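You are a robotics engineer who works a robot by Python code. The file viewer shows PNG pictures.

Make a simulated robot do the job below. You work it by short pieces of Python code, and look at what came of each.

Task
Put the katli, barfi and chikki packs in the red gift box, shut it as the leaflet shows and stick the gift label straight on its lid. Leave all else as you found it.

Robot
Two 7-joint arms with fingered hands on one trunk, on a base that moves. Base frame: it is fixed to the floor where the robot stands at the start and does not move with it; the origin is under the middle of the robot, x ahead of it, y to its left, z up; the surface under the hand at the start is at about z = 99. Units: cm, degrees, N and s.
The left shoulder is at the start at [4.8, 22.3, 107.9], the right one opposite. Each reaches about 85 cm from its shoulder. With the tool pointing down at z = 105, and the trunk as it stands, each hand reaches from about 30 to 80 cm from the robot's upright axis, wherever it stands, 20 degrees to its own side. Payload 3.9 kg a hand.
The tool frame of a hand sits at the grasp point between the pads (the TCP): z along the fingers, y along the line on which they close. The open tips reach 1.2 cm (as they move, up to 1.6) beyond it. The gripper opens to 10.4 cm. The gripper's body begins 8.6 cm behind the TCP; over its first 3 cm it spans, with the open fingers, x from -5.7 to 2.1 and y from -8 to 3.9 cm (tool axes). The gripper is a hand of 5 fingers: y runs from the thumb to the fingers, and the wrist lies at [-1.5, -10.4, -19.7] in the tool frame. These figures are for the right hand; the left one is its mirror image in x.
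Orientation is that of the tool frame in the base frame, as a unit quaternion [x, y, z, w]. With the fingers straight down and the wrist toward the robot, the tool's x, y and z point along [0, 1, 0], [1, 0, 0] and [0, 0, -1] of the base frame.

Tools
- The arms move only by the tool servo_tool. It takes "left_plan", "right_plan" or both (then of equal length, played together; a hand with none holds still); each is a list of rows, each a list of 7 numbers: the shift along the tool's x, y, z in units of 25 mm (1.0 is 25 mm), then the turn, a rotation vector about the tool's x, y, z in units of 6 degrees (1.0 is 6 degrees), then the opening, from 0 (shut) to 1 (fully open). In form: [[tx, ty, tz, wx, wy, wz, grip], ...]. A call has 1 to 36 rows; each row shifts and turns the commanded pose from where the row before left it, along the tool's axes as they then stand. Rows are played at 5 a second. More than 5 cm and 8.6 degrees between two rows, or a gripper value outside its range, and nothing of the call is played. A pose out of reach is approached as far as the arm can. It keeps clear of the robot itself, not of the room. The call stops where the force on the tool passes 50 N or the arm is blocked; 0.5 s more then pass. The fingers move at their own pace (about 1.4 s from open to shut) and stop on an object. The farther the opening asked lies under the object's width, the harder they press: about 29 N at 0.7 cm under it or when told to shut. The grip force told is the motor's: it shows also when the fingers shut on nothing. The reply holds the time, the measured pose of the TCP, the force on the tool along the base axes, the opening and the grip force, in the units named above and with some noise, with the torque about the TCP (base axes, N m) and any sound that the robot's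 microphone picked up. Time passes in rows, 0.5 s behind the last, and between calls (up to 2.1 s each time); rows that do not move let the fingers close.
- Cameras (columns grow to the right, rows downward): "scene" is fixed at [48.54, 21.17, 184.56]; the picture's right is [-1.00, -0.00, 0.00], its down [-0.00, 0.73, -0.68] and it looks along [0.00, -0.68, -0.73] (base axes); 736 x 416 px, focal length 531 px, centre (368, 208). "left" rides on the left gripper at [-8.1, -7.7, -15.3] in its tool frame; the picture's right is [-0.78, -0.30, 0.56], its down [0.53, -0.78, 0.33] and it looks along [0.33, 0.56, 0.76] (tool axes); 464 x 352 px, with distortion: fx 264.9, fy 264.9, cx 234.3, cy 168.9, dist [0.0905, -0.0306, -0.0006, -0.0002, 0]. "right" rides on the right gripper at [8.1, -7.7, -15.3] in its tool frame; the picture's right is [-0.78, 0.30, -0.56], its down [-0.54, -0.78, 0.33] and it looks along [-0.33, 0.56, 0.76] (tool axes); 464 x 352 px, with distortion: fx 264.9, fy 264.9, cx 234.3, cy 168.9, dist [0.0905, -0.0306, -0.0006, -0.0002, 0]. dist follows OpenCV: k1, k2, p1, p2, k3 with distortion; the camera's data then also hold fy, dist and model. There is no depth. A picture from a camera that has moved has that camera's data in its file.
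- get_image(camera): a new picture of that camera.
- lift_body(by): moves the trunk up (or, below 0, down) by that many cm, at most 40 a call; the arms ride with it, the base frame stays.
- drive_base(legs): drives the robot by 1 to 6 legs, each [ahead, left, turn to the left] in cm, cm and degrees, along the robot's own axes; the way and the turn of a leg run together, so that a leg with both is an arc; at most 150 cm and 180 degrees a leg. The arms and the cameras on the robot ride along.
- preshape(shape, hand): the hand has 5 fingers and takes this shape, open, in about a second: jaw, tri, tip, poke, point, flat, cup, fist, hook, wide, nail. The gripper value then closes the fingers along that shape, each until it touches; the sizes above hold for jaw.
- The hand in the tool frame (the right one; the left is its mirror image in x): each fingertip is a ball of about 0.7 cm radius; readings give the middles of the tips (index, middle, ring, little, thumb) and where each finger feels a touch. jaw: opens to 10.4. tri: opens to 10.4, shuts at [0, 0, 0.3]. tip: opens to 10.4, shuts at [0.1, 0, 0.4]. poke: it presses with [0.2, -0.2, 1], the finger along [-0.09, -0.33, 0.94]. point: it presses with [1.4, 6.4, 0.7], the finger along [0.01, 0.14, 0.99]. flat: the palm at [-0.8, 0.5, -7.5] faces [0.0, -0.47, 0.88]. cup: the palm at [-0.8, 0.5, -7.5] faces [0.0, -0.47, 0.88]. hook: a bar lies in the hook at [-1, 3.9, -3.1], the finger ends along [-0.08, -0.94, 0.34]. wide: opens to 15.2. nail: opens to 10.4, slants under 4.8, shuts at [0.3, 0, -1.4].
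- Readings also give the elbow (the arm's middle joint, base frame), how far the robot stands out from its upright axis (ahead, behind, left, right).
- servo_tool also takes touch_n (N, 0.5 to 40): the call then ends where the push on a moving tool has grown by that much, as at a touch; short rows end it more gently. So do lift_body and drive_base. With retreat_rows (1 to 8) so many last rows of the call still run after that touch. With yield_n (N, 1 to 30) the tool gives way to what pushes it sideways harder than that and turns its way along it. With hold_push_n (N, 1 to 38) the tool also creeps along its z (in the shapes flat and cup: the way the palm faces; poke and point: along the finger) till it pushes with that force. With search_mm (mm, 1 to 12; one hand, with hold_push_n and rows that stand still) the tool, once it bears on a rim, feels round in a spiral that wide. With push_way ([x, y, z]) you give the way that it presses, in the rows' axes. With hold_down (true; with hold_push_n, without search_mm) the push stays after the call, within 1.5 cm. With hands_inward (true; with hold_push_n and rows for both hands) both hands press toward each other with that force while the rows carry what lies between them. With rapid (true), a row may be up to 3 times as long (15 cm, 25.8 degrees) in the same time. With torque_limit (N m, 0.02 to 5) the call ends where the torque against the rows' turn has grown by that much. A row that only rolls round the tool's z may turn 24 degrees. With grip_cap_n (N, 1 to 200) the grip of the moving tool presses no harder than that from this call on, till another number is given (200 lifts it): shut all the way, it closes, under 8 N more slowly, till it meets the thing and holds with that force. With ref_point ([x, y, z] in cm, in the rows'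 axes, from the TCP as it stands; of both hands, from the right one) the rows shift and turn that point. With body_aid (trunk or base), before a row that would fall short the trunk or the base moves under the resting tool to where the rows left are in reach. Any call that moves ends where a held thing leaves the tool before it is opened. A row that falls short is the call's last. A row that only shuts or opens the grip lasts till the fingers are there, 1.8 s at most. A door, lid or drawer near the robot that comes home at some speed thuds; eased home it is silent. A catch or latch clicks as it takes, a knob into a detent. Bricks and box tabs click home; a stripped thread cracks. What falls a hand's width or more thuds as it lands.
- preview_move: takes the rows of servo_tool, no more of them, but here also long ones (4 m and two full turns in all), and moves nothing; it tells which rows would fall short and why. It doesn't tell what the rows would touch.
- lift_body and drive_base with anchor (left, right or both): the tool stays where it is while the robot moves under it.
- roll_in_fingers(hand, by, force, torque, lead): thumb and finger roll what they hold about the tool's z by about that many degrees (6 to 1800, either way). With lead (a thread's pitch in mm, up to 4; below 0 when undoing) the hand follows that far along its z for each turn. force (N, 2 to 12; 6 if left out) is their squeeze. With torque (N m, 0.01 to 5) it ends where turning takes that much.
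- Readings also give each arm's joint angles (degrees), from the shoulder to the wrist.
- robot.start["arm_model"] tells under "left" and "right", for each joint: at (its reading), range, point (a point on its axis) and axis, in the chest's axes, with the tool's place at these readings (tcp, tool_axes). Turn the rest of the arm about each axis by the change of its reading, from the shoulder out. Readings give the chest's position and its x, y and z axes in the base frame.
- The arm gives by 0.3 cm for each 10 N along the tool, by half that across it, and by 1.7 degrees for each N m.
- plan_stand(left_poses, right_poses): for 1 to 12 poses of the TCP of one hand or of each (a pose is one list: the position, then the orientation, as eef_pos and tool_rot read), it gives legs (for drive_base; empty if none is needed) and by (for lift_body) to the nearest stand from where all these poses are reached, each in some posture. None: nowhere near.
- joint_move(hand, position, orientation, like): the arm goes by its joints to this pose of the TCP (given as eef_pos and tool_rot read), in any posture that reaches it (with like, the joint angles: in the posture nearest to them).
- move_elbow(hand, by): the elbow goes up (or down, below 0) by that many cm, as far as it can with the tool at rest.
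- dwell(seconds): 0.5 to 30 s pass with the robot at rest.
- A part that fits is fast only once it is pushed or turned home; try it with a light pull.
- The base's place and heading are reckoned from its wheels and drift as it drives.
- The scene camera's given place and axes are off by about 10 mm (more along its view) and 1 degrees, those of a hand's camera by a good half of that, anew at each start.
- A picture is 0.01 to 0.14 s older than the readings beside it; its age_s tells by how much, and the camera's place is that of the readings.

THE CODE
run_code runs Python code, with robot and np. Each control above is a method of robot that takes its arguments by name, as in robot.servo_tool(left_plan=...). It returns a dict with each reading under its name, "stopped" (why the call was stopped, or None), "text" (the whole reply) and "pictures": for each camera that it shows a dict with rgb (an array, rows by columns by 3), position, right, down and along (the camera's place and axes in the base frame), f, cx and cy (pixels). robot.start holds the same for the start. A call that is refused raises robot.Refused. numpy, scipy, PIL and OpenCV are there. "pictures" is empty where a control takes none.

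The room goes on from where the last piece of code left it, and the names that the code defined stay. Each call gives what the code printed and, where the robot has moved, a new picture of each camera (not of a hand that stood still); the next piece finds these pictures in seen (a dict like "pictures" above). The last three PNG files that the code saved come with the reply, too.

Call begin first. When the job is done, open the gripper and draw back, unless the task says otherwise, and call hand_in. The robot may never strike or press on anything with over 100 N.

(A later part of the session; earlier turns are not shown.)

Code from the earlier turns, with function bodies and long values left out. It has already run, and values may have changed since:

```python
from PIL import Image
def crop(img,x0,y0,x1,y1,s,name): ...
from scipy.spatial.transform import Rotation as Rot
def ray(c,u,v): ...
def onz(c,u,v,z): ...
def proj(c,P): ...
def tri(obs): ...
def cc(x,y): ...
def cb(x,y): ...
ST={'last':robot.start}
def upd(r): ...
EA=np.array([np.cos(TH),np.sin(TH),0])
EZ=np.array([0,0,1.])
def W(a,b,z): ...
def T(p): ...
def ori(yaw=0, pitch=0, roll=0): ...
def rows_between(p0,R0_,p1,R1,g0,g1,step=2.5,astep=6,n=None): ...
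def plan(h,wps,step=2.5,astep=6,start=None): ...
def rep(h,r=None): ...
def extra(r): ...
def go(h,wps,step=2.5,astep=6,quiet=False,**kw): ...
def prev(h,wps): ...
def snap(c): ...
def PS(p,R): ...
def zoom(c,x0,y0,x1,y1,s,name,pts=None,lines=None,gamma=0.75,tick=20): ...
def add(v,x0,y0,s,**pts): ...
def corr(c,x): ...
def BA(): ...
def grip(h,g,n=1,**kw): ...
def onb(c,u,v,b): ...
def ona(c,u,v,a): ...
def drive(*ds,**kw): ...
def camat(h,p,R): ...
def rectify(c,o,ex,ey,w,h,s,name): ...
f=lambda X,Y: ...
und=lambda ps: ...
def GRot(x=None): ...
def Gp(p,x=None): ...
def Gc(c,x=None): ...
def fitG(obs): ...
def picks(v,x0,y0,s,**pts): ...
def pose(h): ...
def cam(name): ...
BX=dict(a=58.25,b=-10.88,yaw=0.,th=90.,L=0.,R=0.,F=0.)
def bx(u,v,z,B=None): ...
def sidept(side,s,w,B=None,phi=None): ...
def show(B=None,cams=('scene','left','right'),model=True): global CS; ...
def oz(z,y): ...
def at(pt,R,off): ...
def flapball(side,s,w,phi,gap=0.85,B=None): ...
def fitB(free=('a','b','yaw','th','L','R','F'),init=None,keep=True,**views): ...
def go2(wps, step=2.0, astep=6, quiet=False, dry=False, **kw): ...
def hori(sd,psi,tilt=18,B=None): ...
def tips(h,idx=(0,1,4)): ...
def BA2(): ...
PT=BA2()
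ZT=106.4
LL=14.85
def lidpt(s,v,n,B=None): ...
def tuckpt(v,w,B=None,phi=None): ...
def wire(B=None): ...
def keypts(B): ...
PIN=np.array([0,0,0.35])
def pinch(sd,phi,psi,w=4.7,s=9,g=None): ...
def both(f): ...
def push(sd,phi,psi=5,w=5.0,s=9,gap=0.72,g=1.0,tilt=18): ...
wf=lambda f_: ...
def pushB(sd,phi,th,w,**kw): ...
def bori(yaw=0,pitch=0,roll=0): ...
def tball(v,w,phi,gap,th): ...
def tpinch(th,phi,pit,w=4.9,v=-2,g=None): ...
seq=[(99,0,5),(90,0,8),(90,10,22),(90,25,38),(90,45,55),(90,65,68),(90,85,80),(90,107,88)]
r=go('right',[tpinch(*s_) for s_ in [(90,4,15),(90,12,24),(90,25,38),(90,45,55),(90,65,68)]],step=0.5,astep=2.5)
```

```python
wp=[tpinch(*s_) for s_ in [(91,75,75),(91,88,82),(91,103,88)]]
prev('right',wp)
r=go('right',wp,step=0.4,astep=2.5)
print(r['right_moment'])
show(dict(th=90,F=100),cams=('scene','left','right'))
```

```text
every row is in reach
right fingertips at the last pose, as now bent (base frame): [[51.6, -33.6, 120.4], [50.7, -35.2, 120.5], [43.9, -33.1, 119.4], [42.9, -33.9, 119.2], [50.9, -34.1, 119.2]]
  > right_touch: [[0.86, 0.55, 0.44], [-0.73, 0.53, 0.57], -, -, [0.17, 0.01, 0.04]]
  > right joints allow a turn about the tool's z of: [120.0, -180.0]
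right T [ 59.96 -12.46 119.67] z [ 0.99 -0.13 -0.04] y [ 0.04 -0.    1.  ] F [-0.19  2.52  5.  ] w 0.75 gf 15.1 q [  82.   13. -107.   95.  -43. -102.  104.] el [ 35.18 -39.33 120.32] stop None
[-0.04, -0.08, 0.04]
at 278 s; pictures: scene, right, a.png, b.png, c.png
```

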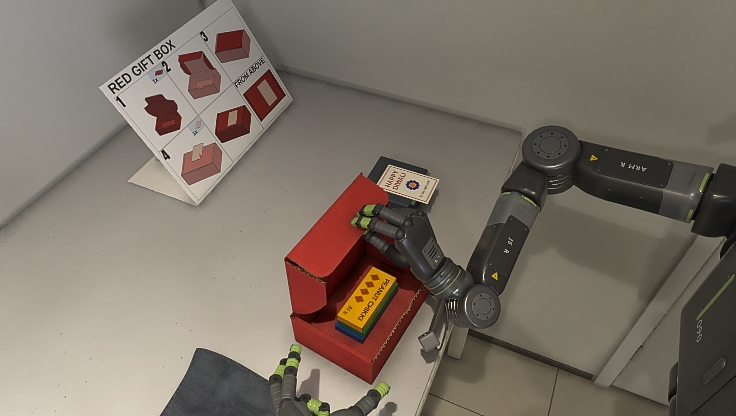

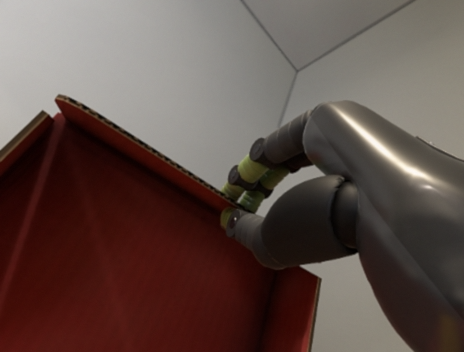

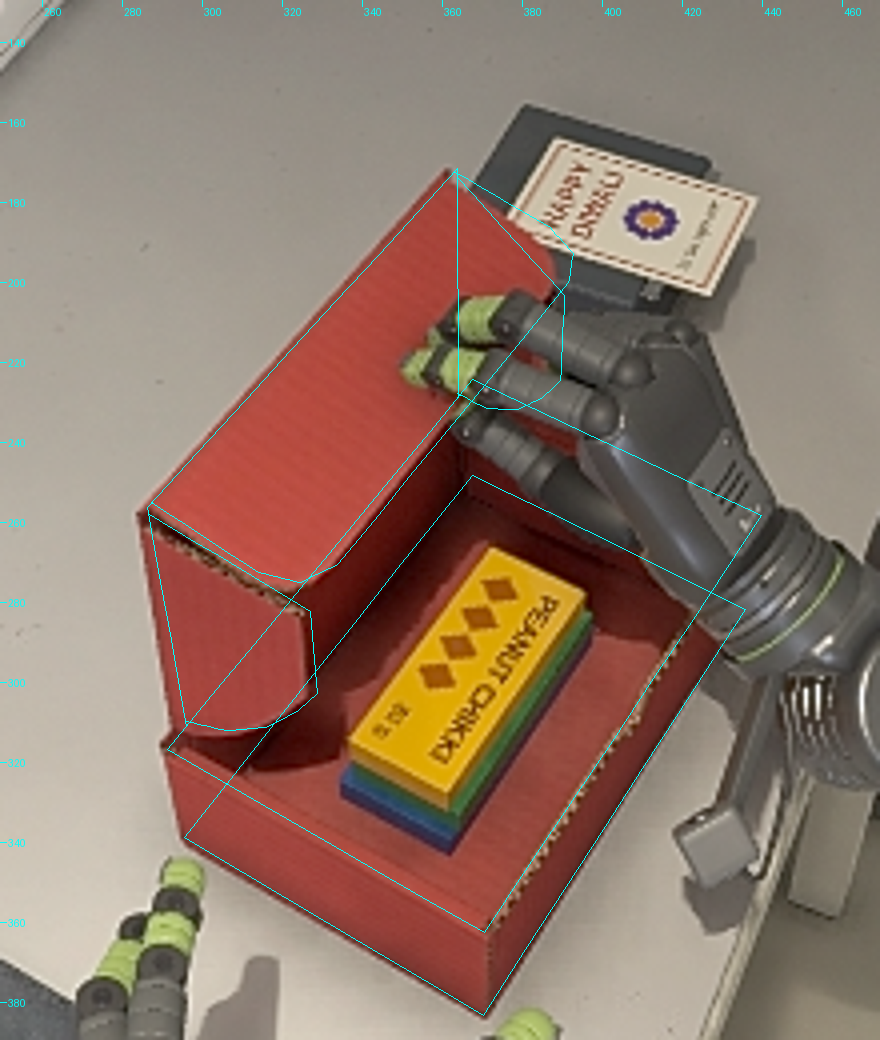

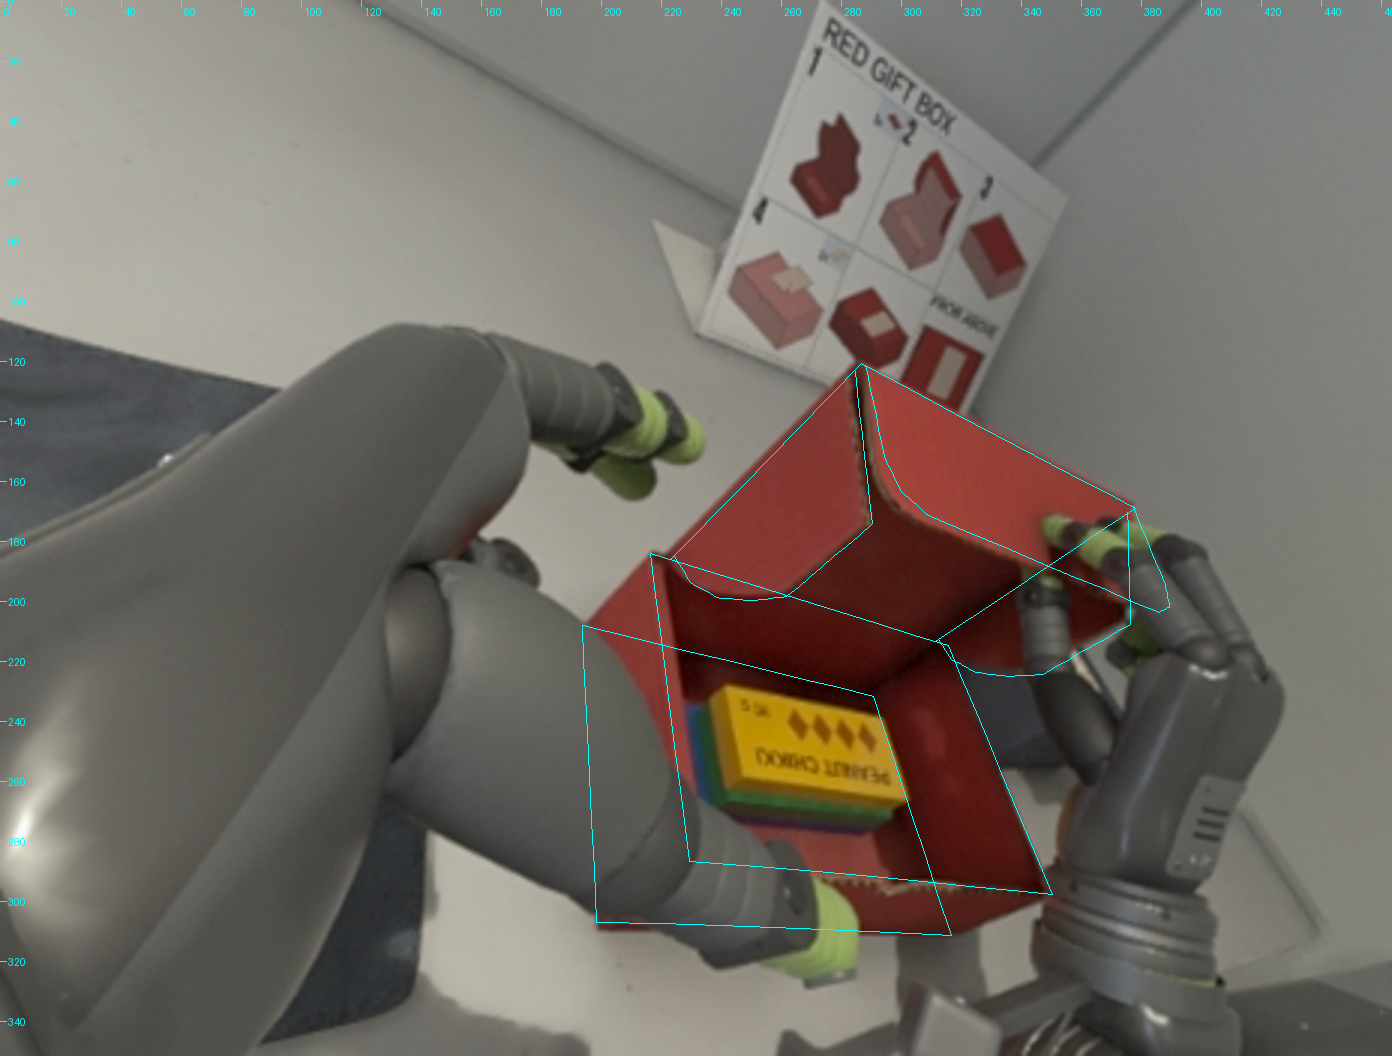

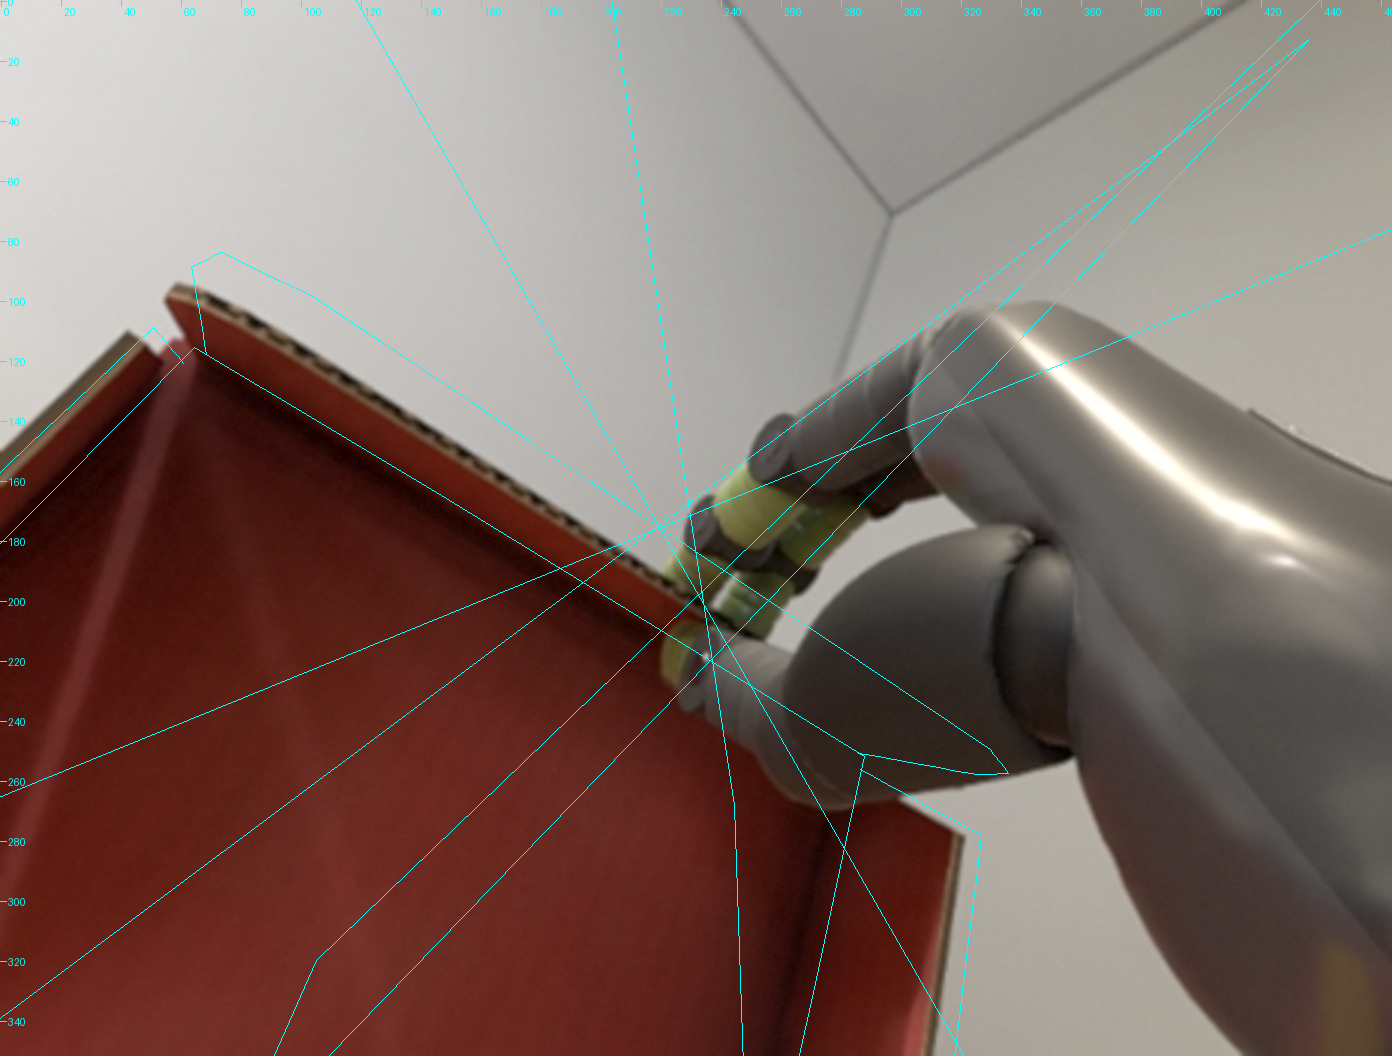

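```python
r=upd(robot.dwell(seconds=1.0))
r=go('right',[tpinch(91,90,82),tpinch(91,78,75)],step=0.5,astep=3,quiet=True)
r=grip('right',0.4,2)
r=go('right',[tpinch(91,76,72,w=11)],step=1)
r=go('right',[(W(50,-18,128),bori(0,45),1.0)],step=2)
show(dict(th=90,F=76))
```

```text
> right joints allow a turn about the tool's z of: [90.0, -120.0]
right T [ 60.14 -12.41 122.28] z [ 0.95 -0.14 -0.26] y [ 0.26 -0.04  0.97] F [0.82 0.12 0.1 ] w 4.18 gf 0.1 q [ 86.  15. -99. 102. -27. -99.  96.] el [ 35.43 -40.4  122.27] stop None
  tips [[0.87, 2.83, 0.38], [-0.92, 2.74, 0.27], [-2.43, -0.71, -5.55], [-3.62, -0.87, -6.18], [0.03, -2.93, 0.3]]
  > right joints allow a turn about the tool's z of: [70.0, -130.0]
right T [ 54.15 -11.82 124.1 ] z [ 0.94 -0.13 -0.3 ] y [ 0.3  -0.04  0.95] F [ 0.23 -0.55  0.1 ] w 4.18 gf 0.1 q [  87.   15.  -97.  114.  -24. -109.   90.] el [ 35.57 -40.07 123.48] stop None
  > right joints allow a turn about the tool's z of: [0.0, -260.0]
right T [ 49.95 -18.17 127.81] z [ 0.7  -0.1  -0.71] y [ 0.7 -0.1  0.7] F [ 0.11  0.26 -0.4 ] w 9.63 gf 0.1 q [  92.   24.  -71.  126.   16. -113.   78.] el [ 34.18 -45.15 126.33] stop None
at 291 s; pictures: scene, right, a.png, b.png, c.png
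```

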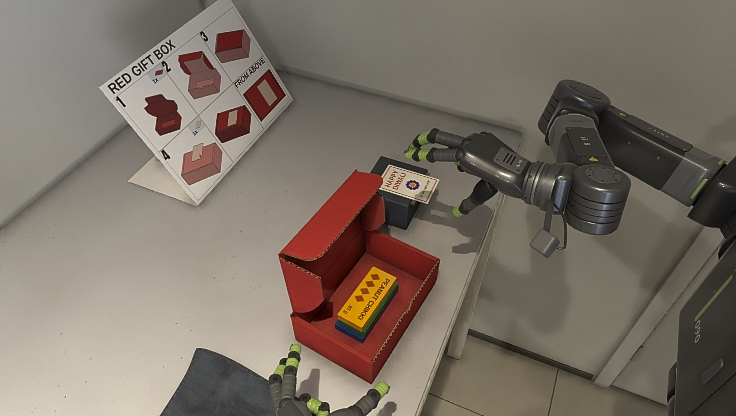

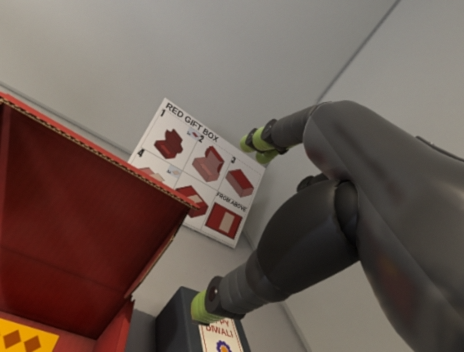

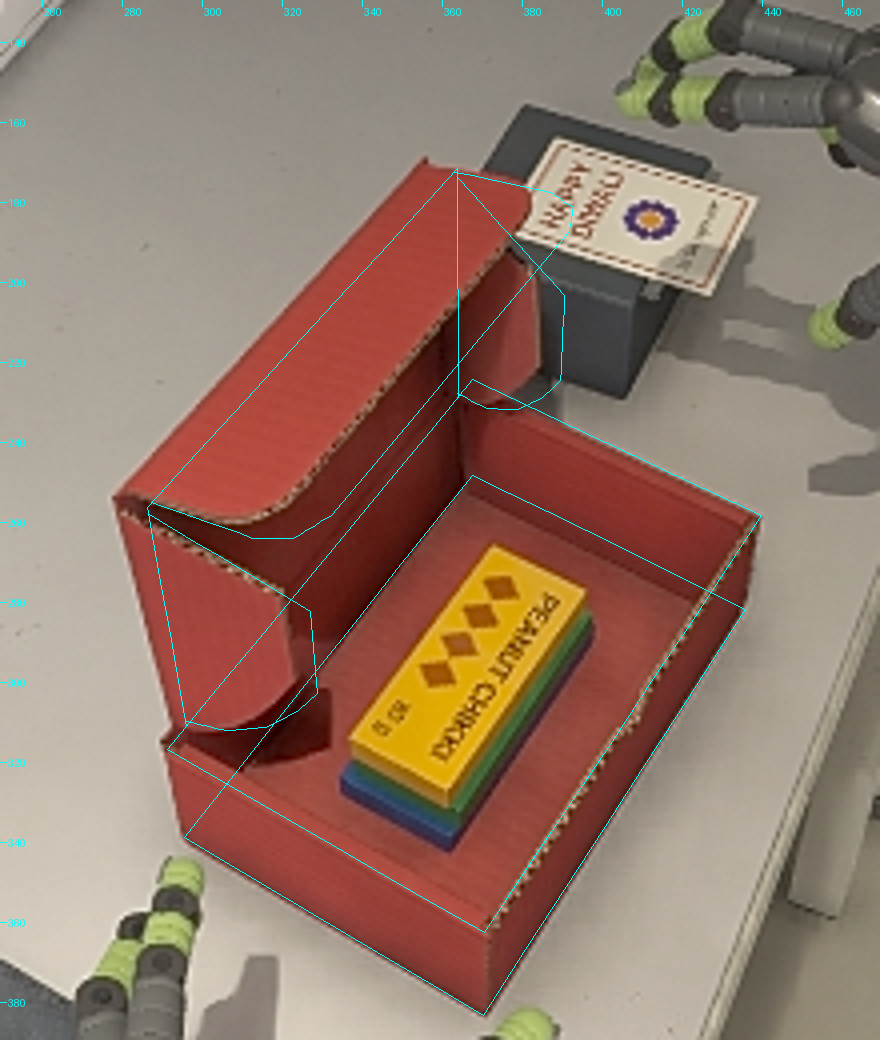

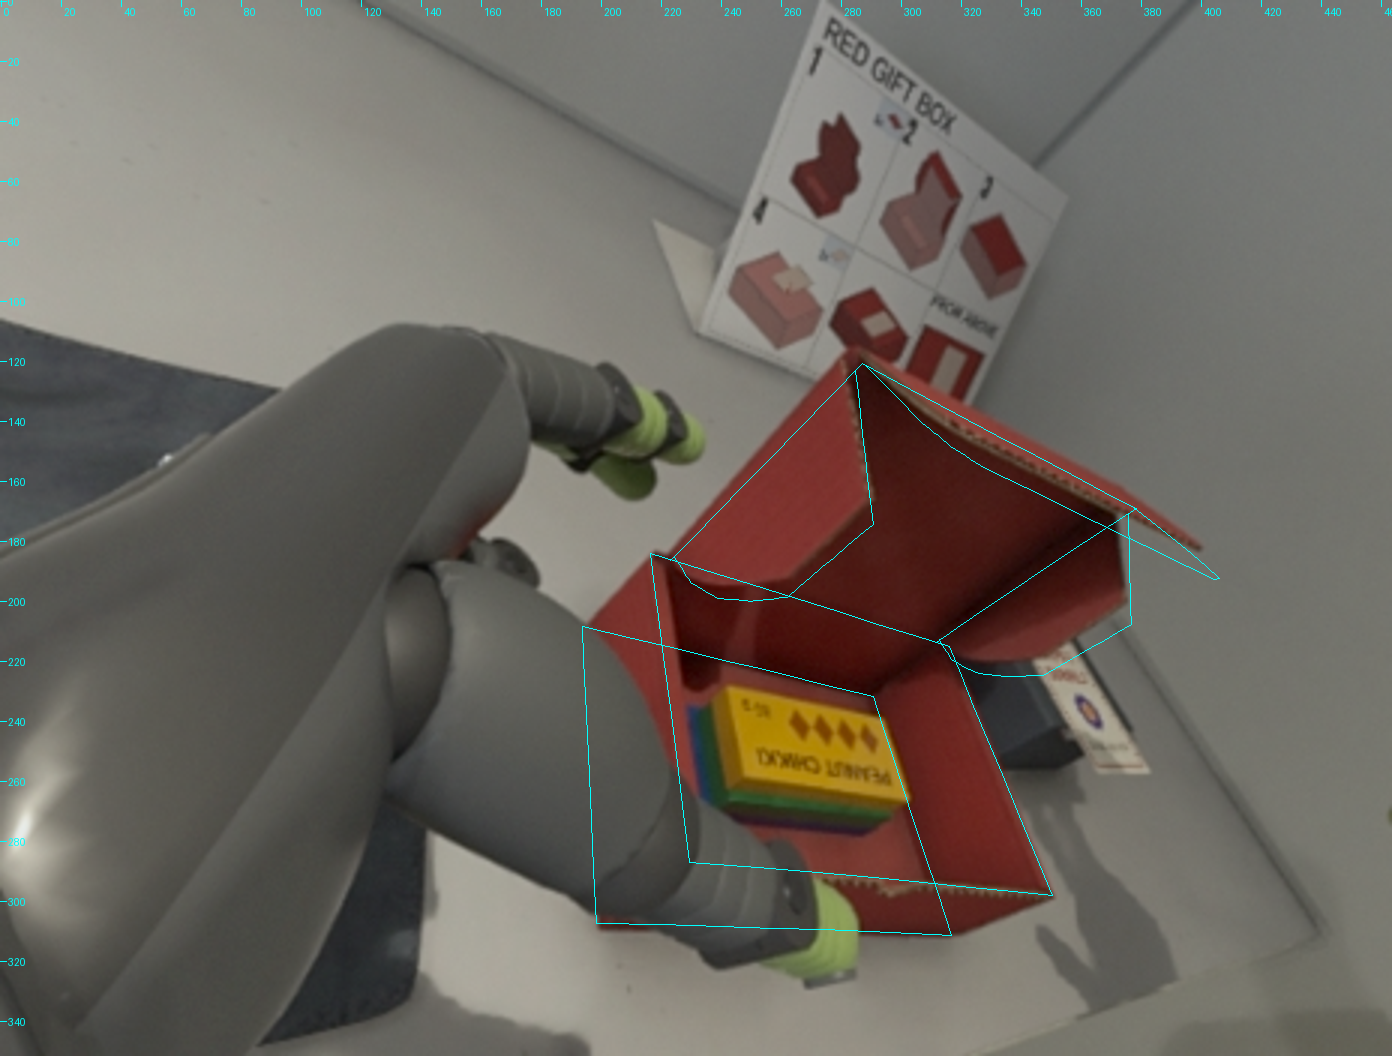

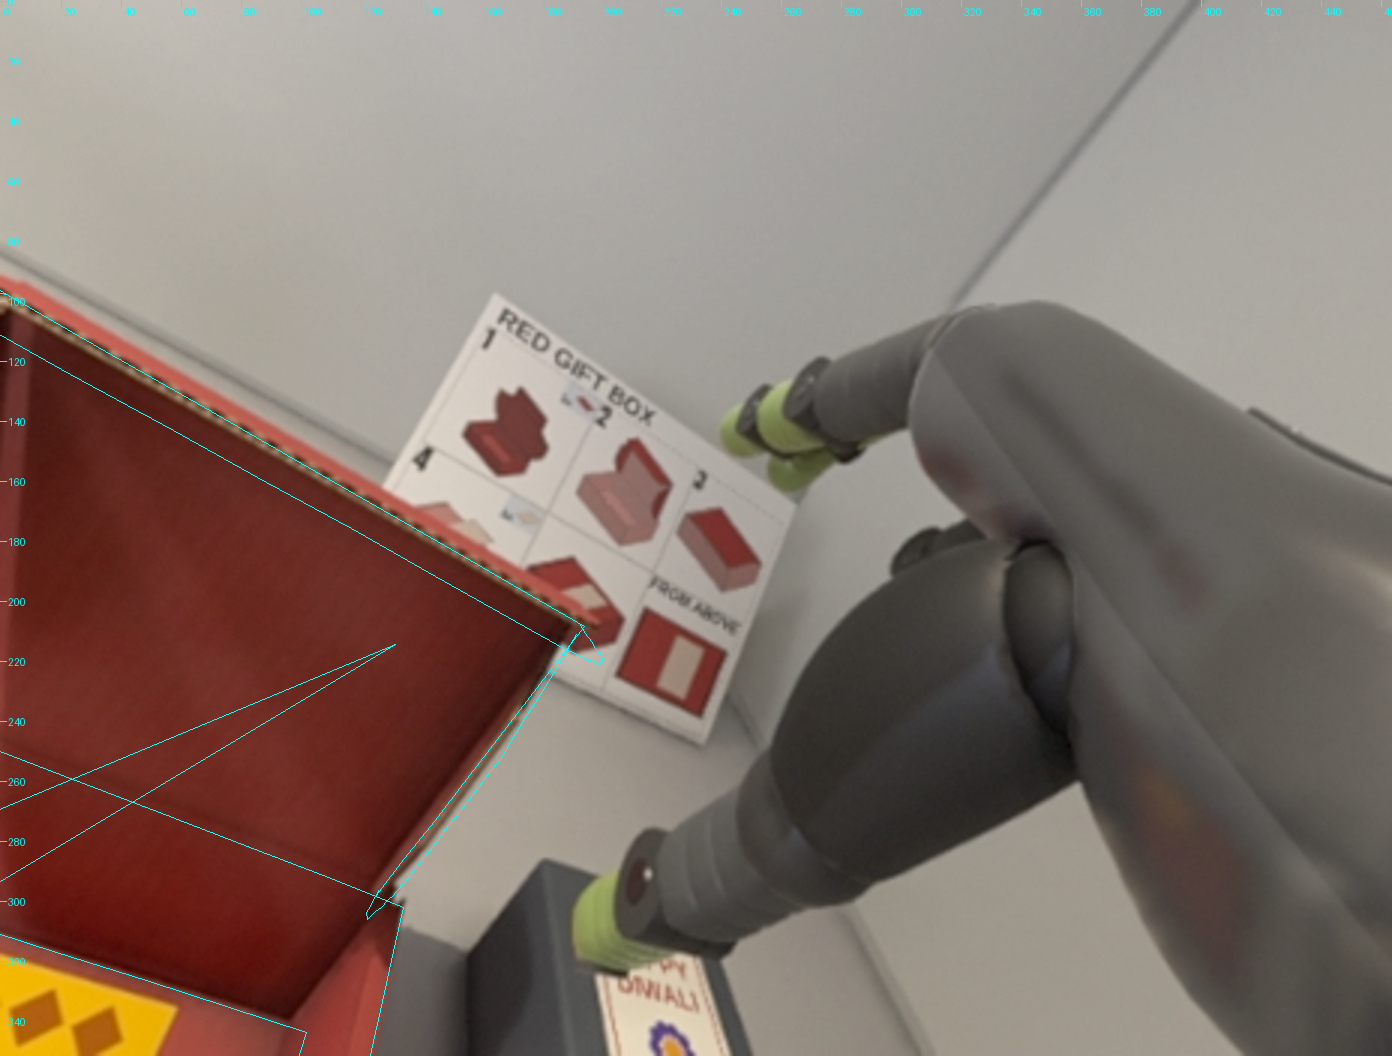

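```python
fitB(free=('a','b','yaw','th'),scene=dict(FRt=(760,516),FLb=(485,1016),FLt=(486,931),BLt=(163,742),BLb=(186,840),lidL=(114,497),lidR=(424,157)),left=dict(FRt=(1054,899),FLb=(597,927),FRb=(953,935),lidL=(853,347)))
BX['F']=76
def lball(s,th,v=0,gap=0.75): return lidpt(s,v,-gap,{**BX,'th':th})
def lpush(th,s,pit,g=1.0,gap=0.75,v=0):
    R=bori(0,pit);return (at(lball(s,th,v,gap),R,[0,0.75+5.15*g,0.38]),R,g)
def corner(th,s,phi,w):
    f=lball(s,th);t=tball(0,w,phi,0.9,th);d=f-t;L=np.linalg.norm(d);pit=np.degrees(np.arcsin(d[2]/L));g=(L/2-0.75)/5.15
    return lpush(th,s,pit,g=float(g))
r=go('left',[(W(46.5,12.5,114.5),hori('L',8))])
up_=lpush(95,12.5,5,gap=2.0)
path=[(up_[0]+EZ*9-EA*6,bori(0,22),1.0),(up_[0]+EZ*7,bori(0,10)),up_]
prev('right',path+[lpush(80,12,0),lpush(60,11,0),lpush(36,10,0),corner(35,10,106,4.5),corner(22,10,106,4.5),lpush(0,10,25)])
print([T(p[0]) for p in path],[(T(c_[0]),c_[2]) for c_ in (corner(36,10,76,4.5),corner(35,10,106,4.5))])
```

```text
{'a': 57.4, 'b': -10.2, 'yaw': -7.7, 'th': 95.8, 'L': 98.1, 'R': 103.5, 'F': 1.0} res [0.5 0.1 0.6 2.6 0.3 1.  0.9 1.3 0.6 0.5 1.2]
  > left joints allow a turn about the tool's z of: [130.0, -170.0]
left T [ 46.36  12.59 114.81] z [ 0.01 -0.95 -0.31] y [1. 0. 0.] F [ 0.77 -0.55 -0.4 ] w 9.61 gf 0.1 q [ 13.  70.  -8. 110. 121. -38.  30.] el [  7.14  41.07 113.87] stop None
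every row is in reach
right fingertips at the last pose, as now bent (base frame): [[47.5, -29.0, 107.1], [46.7, -30.6, 107.0], [38.5, -27.7, 109.7], [37.6, -28.5, 110.2], [37.7, -24.4, 102.4]]
[array([ 56.19, -10.83, 127.54]), array([ 62.19, -10.83, 125.54]), array([ 62.19, -10.83, 118.54])] [(array([ 53.25,  -9.63, 113.29]), 0.6689689174718658), (array([ 53.87,  -9.72, 112.22]), 0.5295686954716936)]
at 294 s; pictures: scene, left
```

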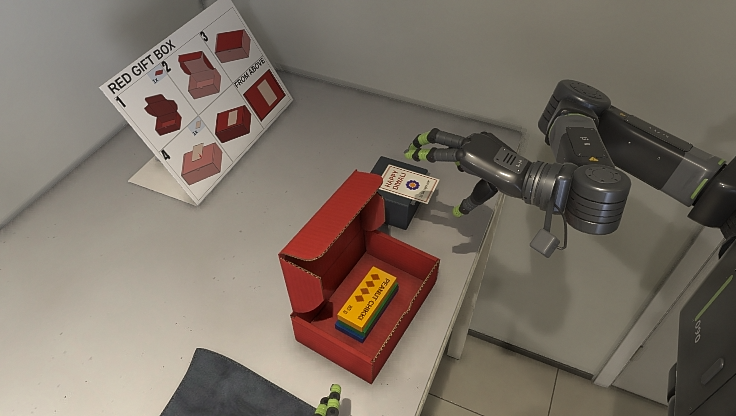

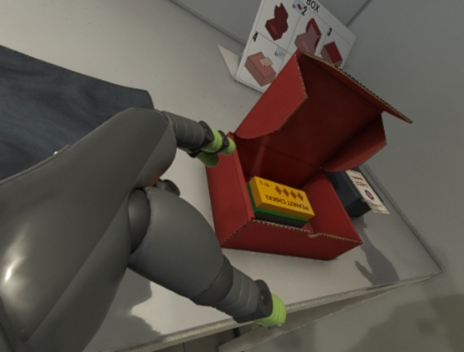

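```python
up_=lpush(95.8,13.4,2,gap=1.8)
r=go('right',[(up_[0]+EZ*8-EA*6,bori(0,20),1.0),(up_[0]+EZ*5,bori(0,6)),up_],step=1.5)
r=go('right',[lpush(t_,s_,0) for t_,s_ in [(92,13.3),(85,13),(78,12.7),(70,12.2),(62,11.7)]],step=0.5)
show(dict(th=62))
```

```text
> right_touch: [-, -, [-2.62, -0.42, -3.27], -, -]
  > right joints allow a turn about the tool's z of: [50.0, -90.0]
right T [ 62.42 -10.63 119.65] z [ 0.03 -0.   -1.  ] y [ 0.99 -0.13  0.03] F [0.33 0.25 0.8 ] w 9.83 gf 0.1 q [ 96.   5. -71.  66.  52. -93.  62.] el [ 35.82 -34.52 128.87] stop None
  > right_touch: [[0.79, 4.72, 0.6], -, [-2.91, 2.5, -2.79], -, -]
  > right joints allow a turn about the tool's z of: [80.0, -140.0]
right T [ 54.16 -10.02 117.77] z [ 0.01 -0.   -1.  ] y [ 0.99 -0.14  0.01] F [ 0.47 -0.35  5.6 ] w 9.51 gf 0.1 q [ 98.  11. -77.  87.  59. -99.  78.] el [ 35.31 -37.89 129.57] stop None
at 307 s; pictures: scene, right, a.png, b.png, c.png
```

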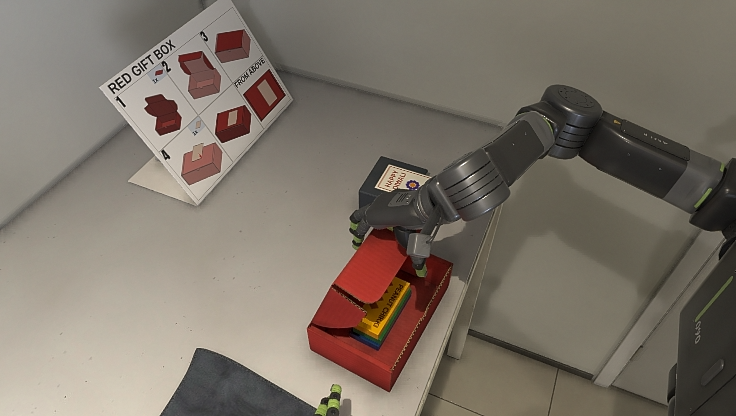

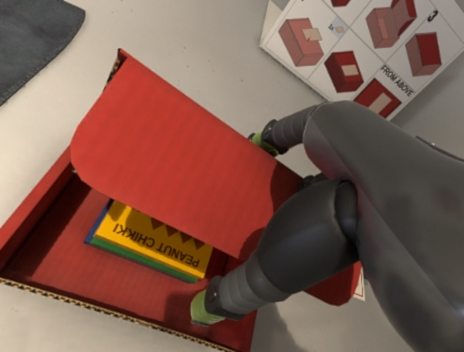

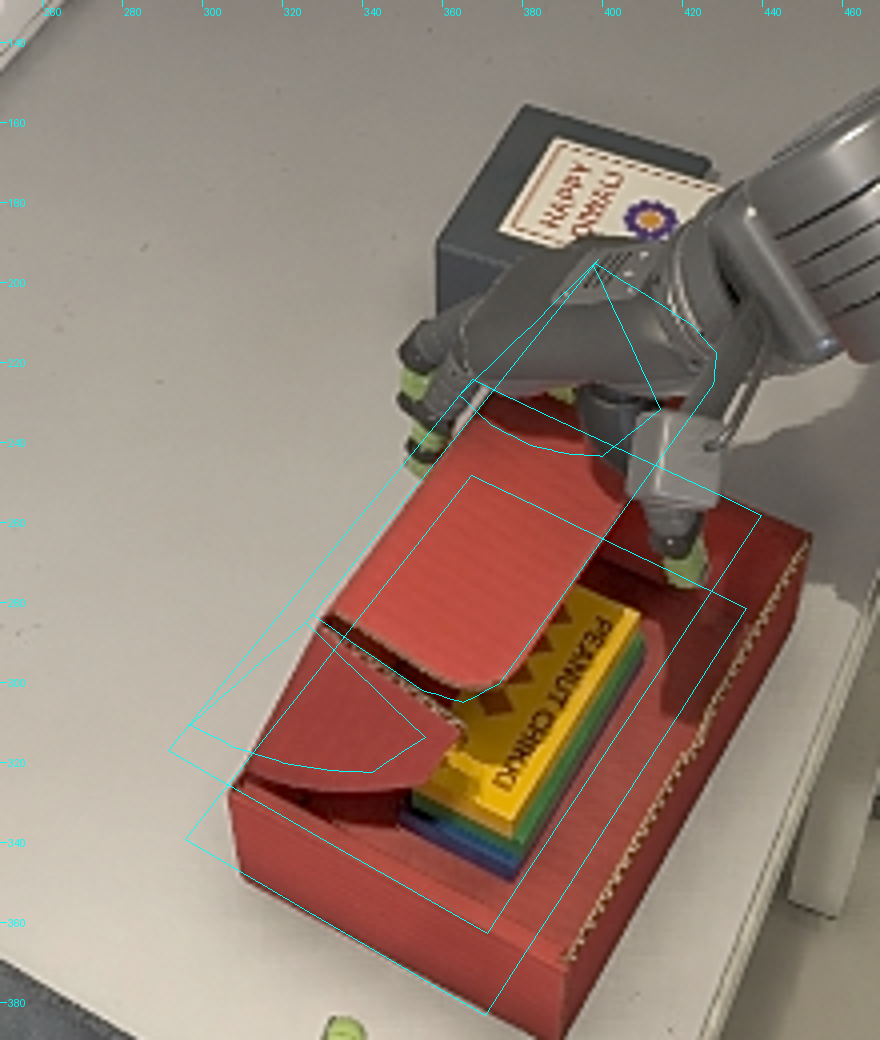

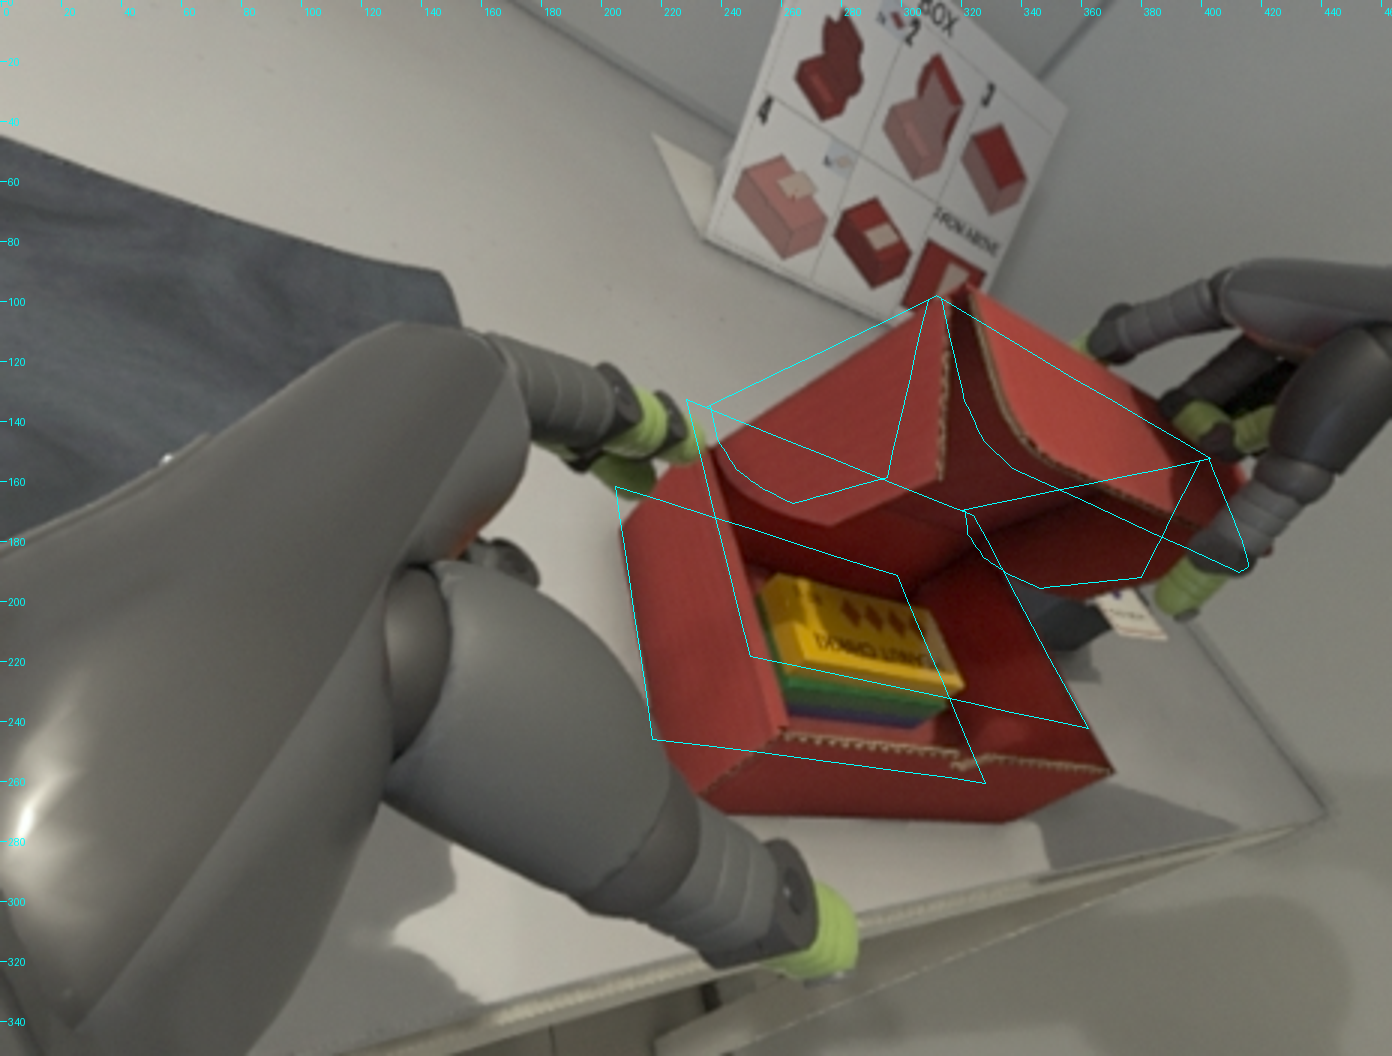

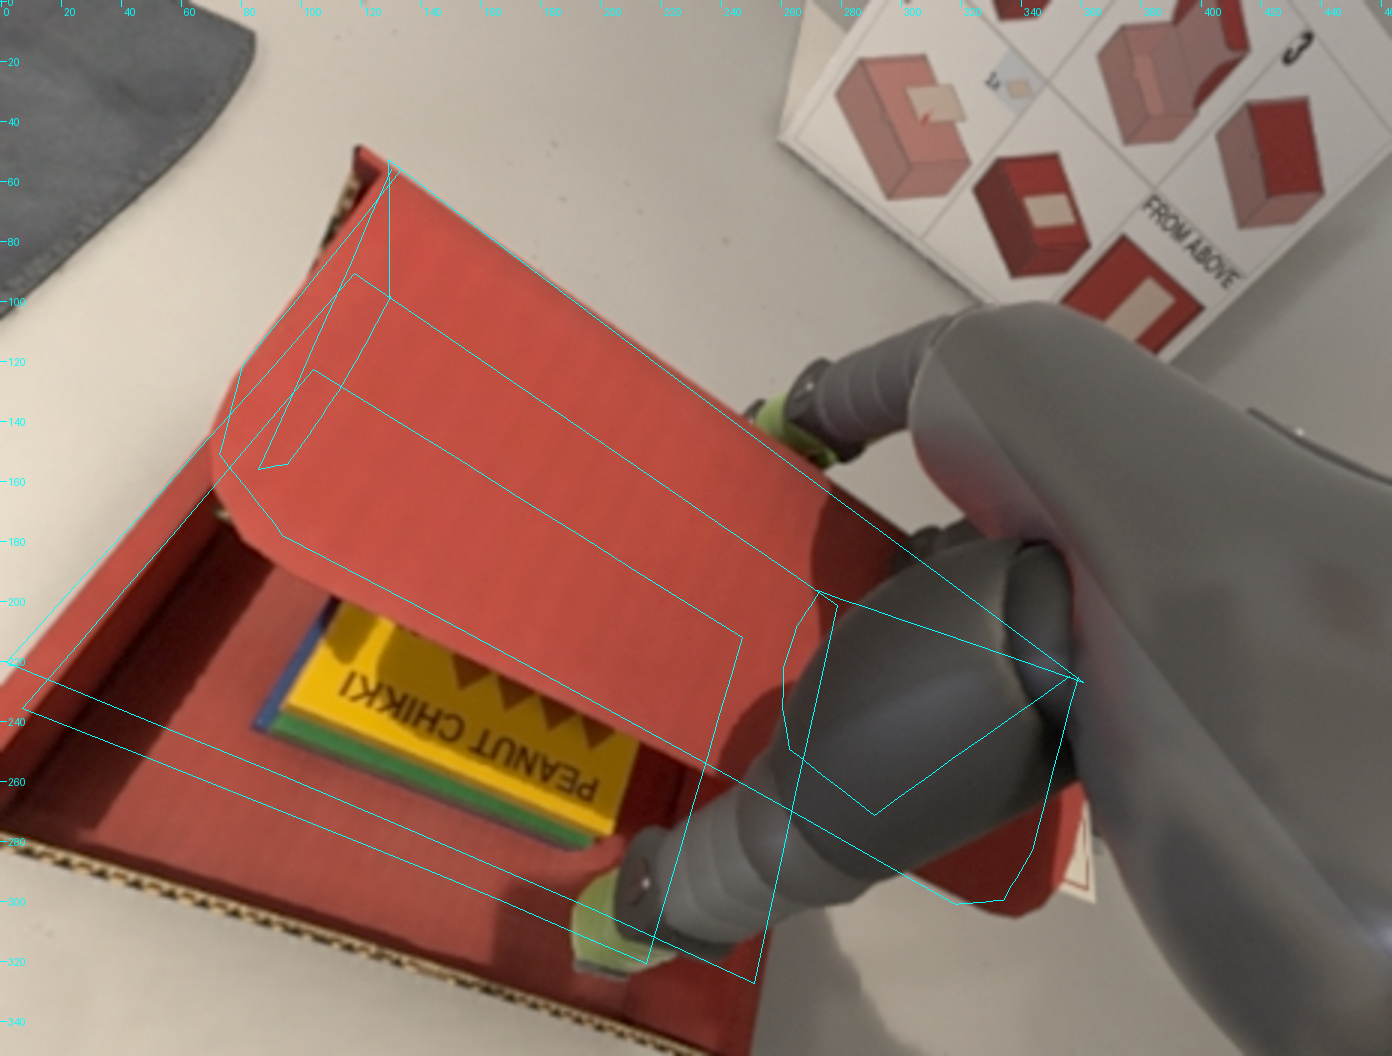

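```python
fitB(init=dict(a=54.5,th=73),free=('a','b','yaw','th','L'),scene=dict(FRt=(812,534),FLt=(563,962),BLt=(227,793),BLb=(241,880),lidL=(319,617),L1=(466,730),L2=(424,787)),left=dict(FRt=(1116,772),FRb=(1008,823),lidL=(965,284),L1=(941,480),L2=(830,526)),right=dict(lidL=(357,145)))
print(ST['last']['right_fingertips']); p,R=pose('right'); print(R.inv().apply(lidpt(LL,0,0)-p))
```

```text
{'a': 54.6, 'b': -9.8, 'yaw': -5.5, 'th': 71.7, 'L': 98.3, 'R': 103.5, 'F': 76} res [0.2 2.  0.3 0.3 1.6 0.4 1.  0.9 1.  1.3 1.1 1.  3.4]
[[0.79, 5.2, 0.4], [-0.94, 5.88, 0.43], [-2.43, -0.71, -5.55], [-3.62, -0.87, -6.18], [-0.02, -5.97, 0.06]]
[ 0.45  3.43 -2.7 ]
at 307 s; pictures: none, as the robot has not moved
```

```python
def about_hinge(h,dth,n=6,shift=np.zeros(3)):
    p,R=pose(h);H=bx(7.7,0,ZT);ax=(bx(0,1,0)-bx(0,0,0));out=[]
    for i in range(1,n+1):
        Q=Rot.from_rotvec(ax*np.radians(dth*i/n));out.append((H+Q.apply(p-H)+shift*i/n,Q*R))
    return out
wp=about_hinge('right',-21.7,shift=EA*0.2)
print(T(wp[-1][0]));prev('right',about_hinge('right',-44))
r=go('right',wp,step=0.5,astep=2)
show(dict(th=50))
```

```text
[ 50.74  -9.67 113.97]
every row is in reach
right fingertips at the last pose, as now bent (base frame): [[45.0, -28.3, 111.8], [44.7, -30.1, 112.4], [36.1, -27.1, 112.1], [35.2, -27.9, 112.4], [37.6, -24.8, 104.4]]
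  > right_touch: [[0.8, 4.5, 0.68], -, [-3.0, 2.57, -2.86], -, -]
  > right joints allow a turn about the tool's z of: [80.0, -250.0]
right T [ 50.66  -9.56 113.94] z [ 0.37 -0.04 -0.93] y [ 0.92 -0.13  0.37] F [-2.04 -1.61  4.5 ] w 9.52 gf 0.0 q [  96.   13.  -88.  110.   38. -103.   97.] el [ 35.58 -39.53 127.4 ] stop None
at 314 s; pictures: scene, right, a.png, b.png, c.png
```

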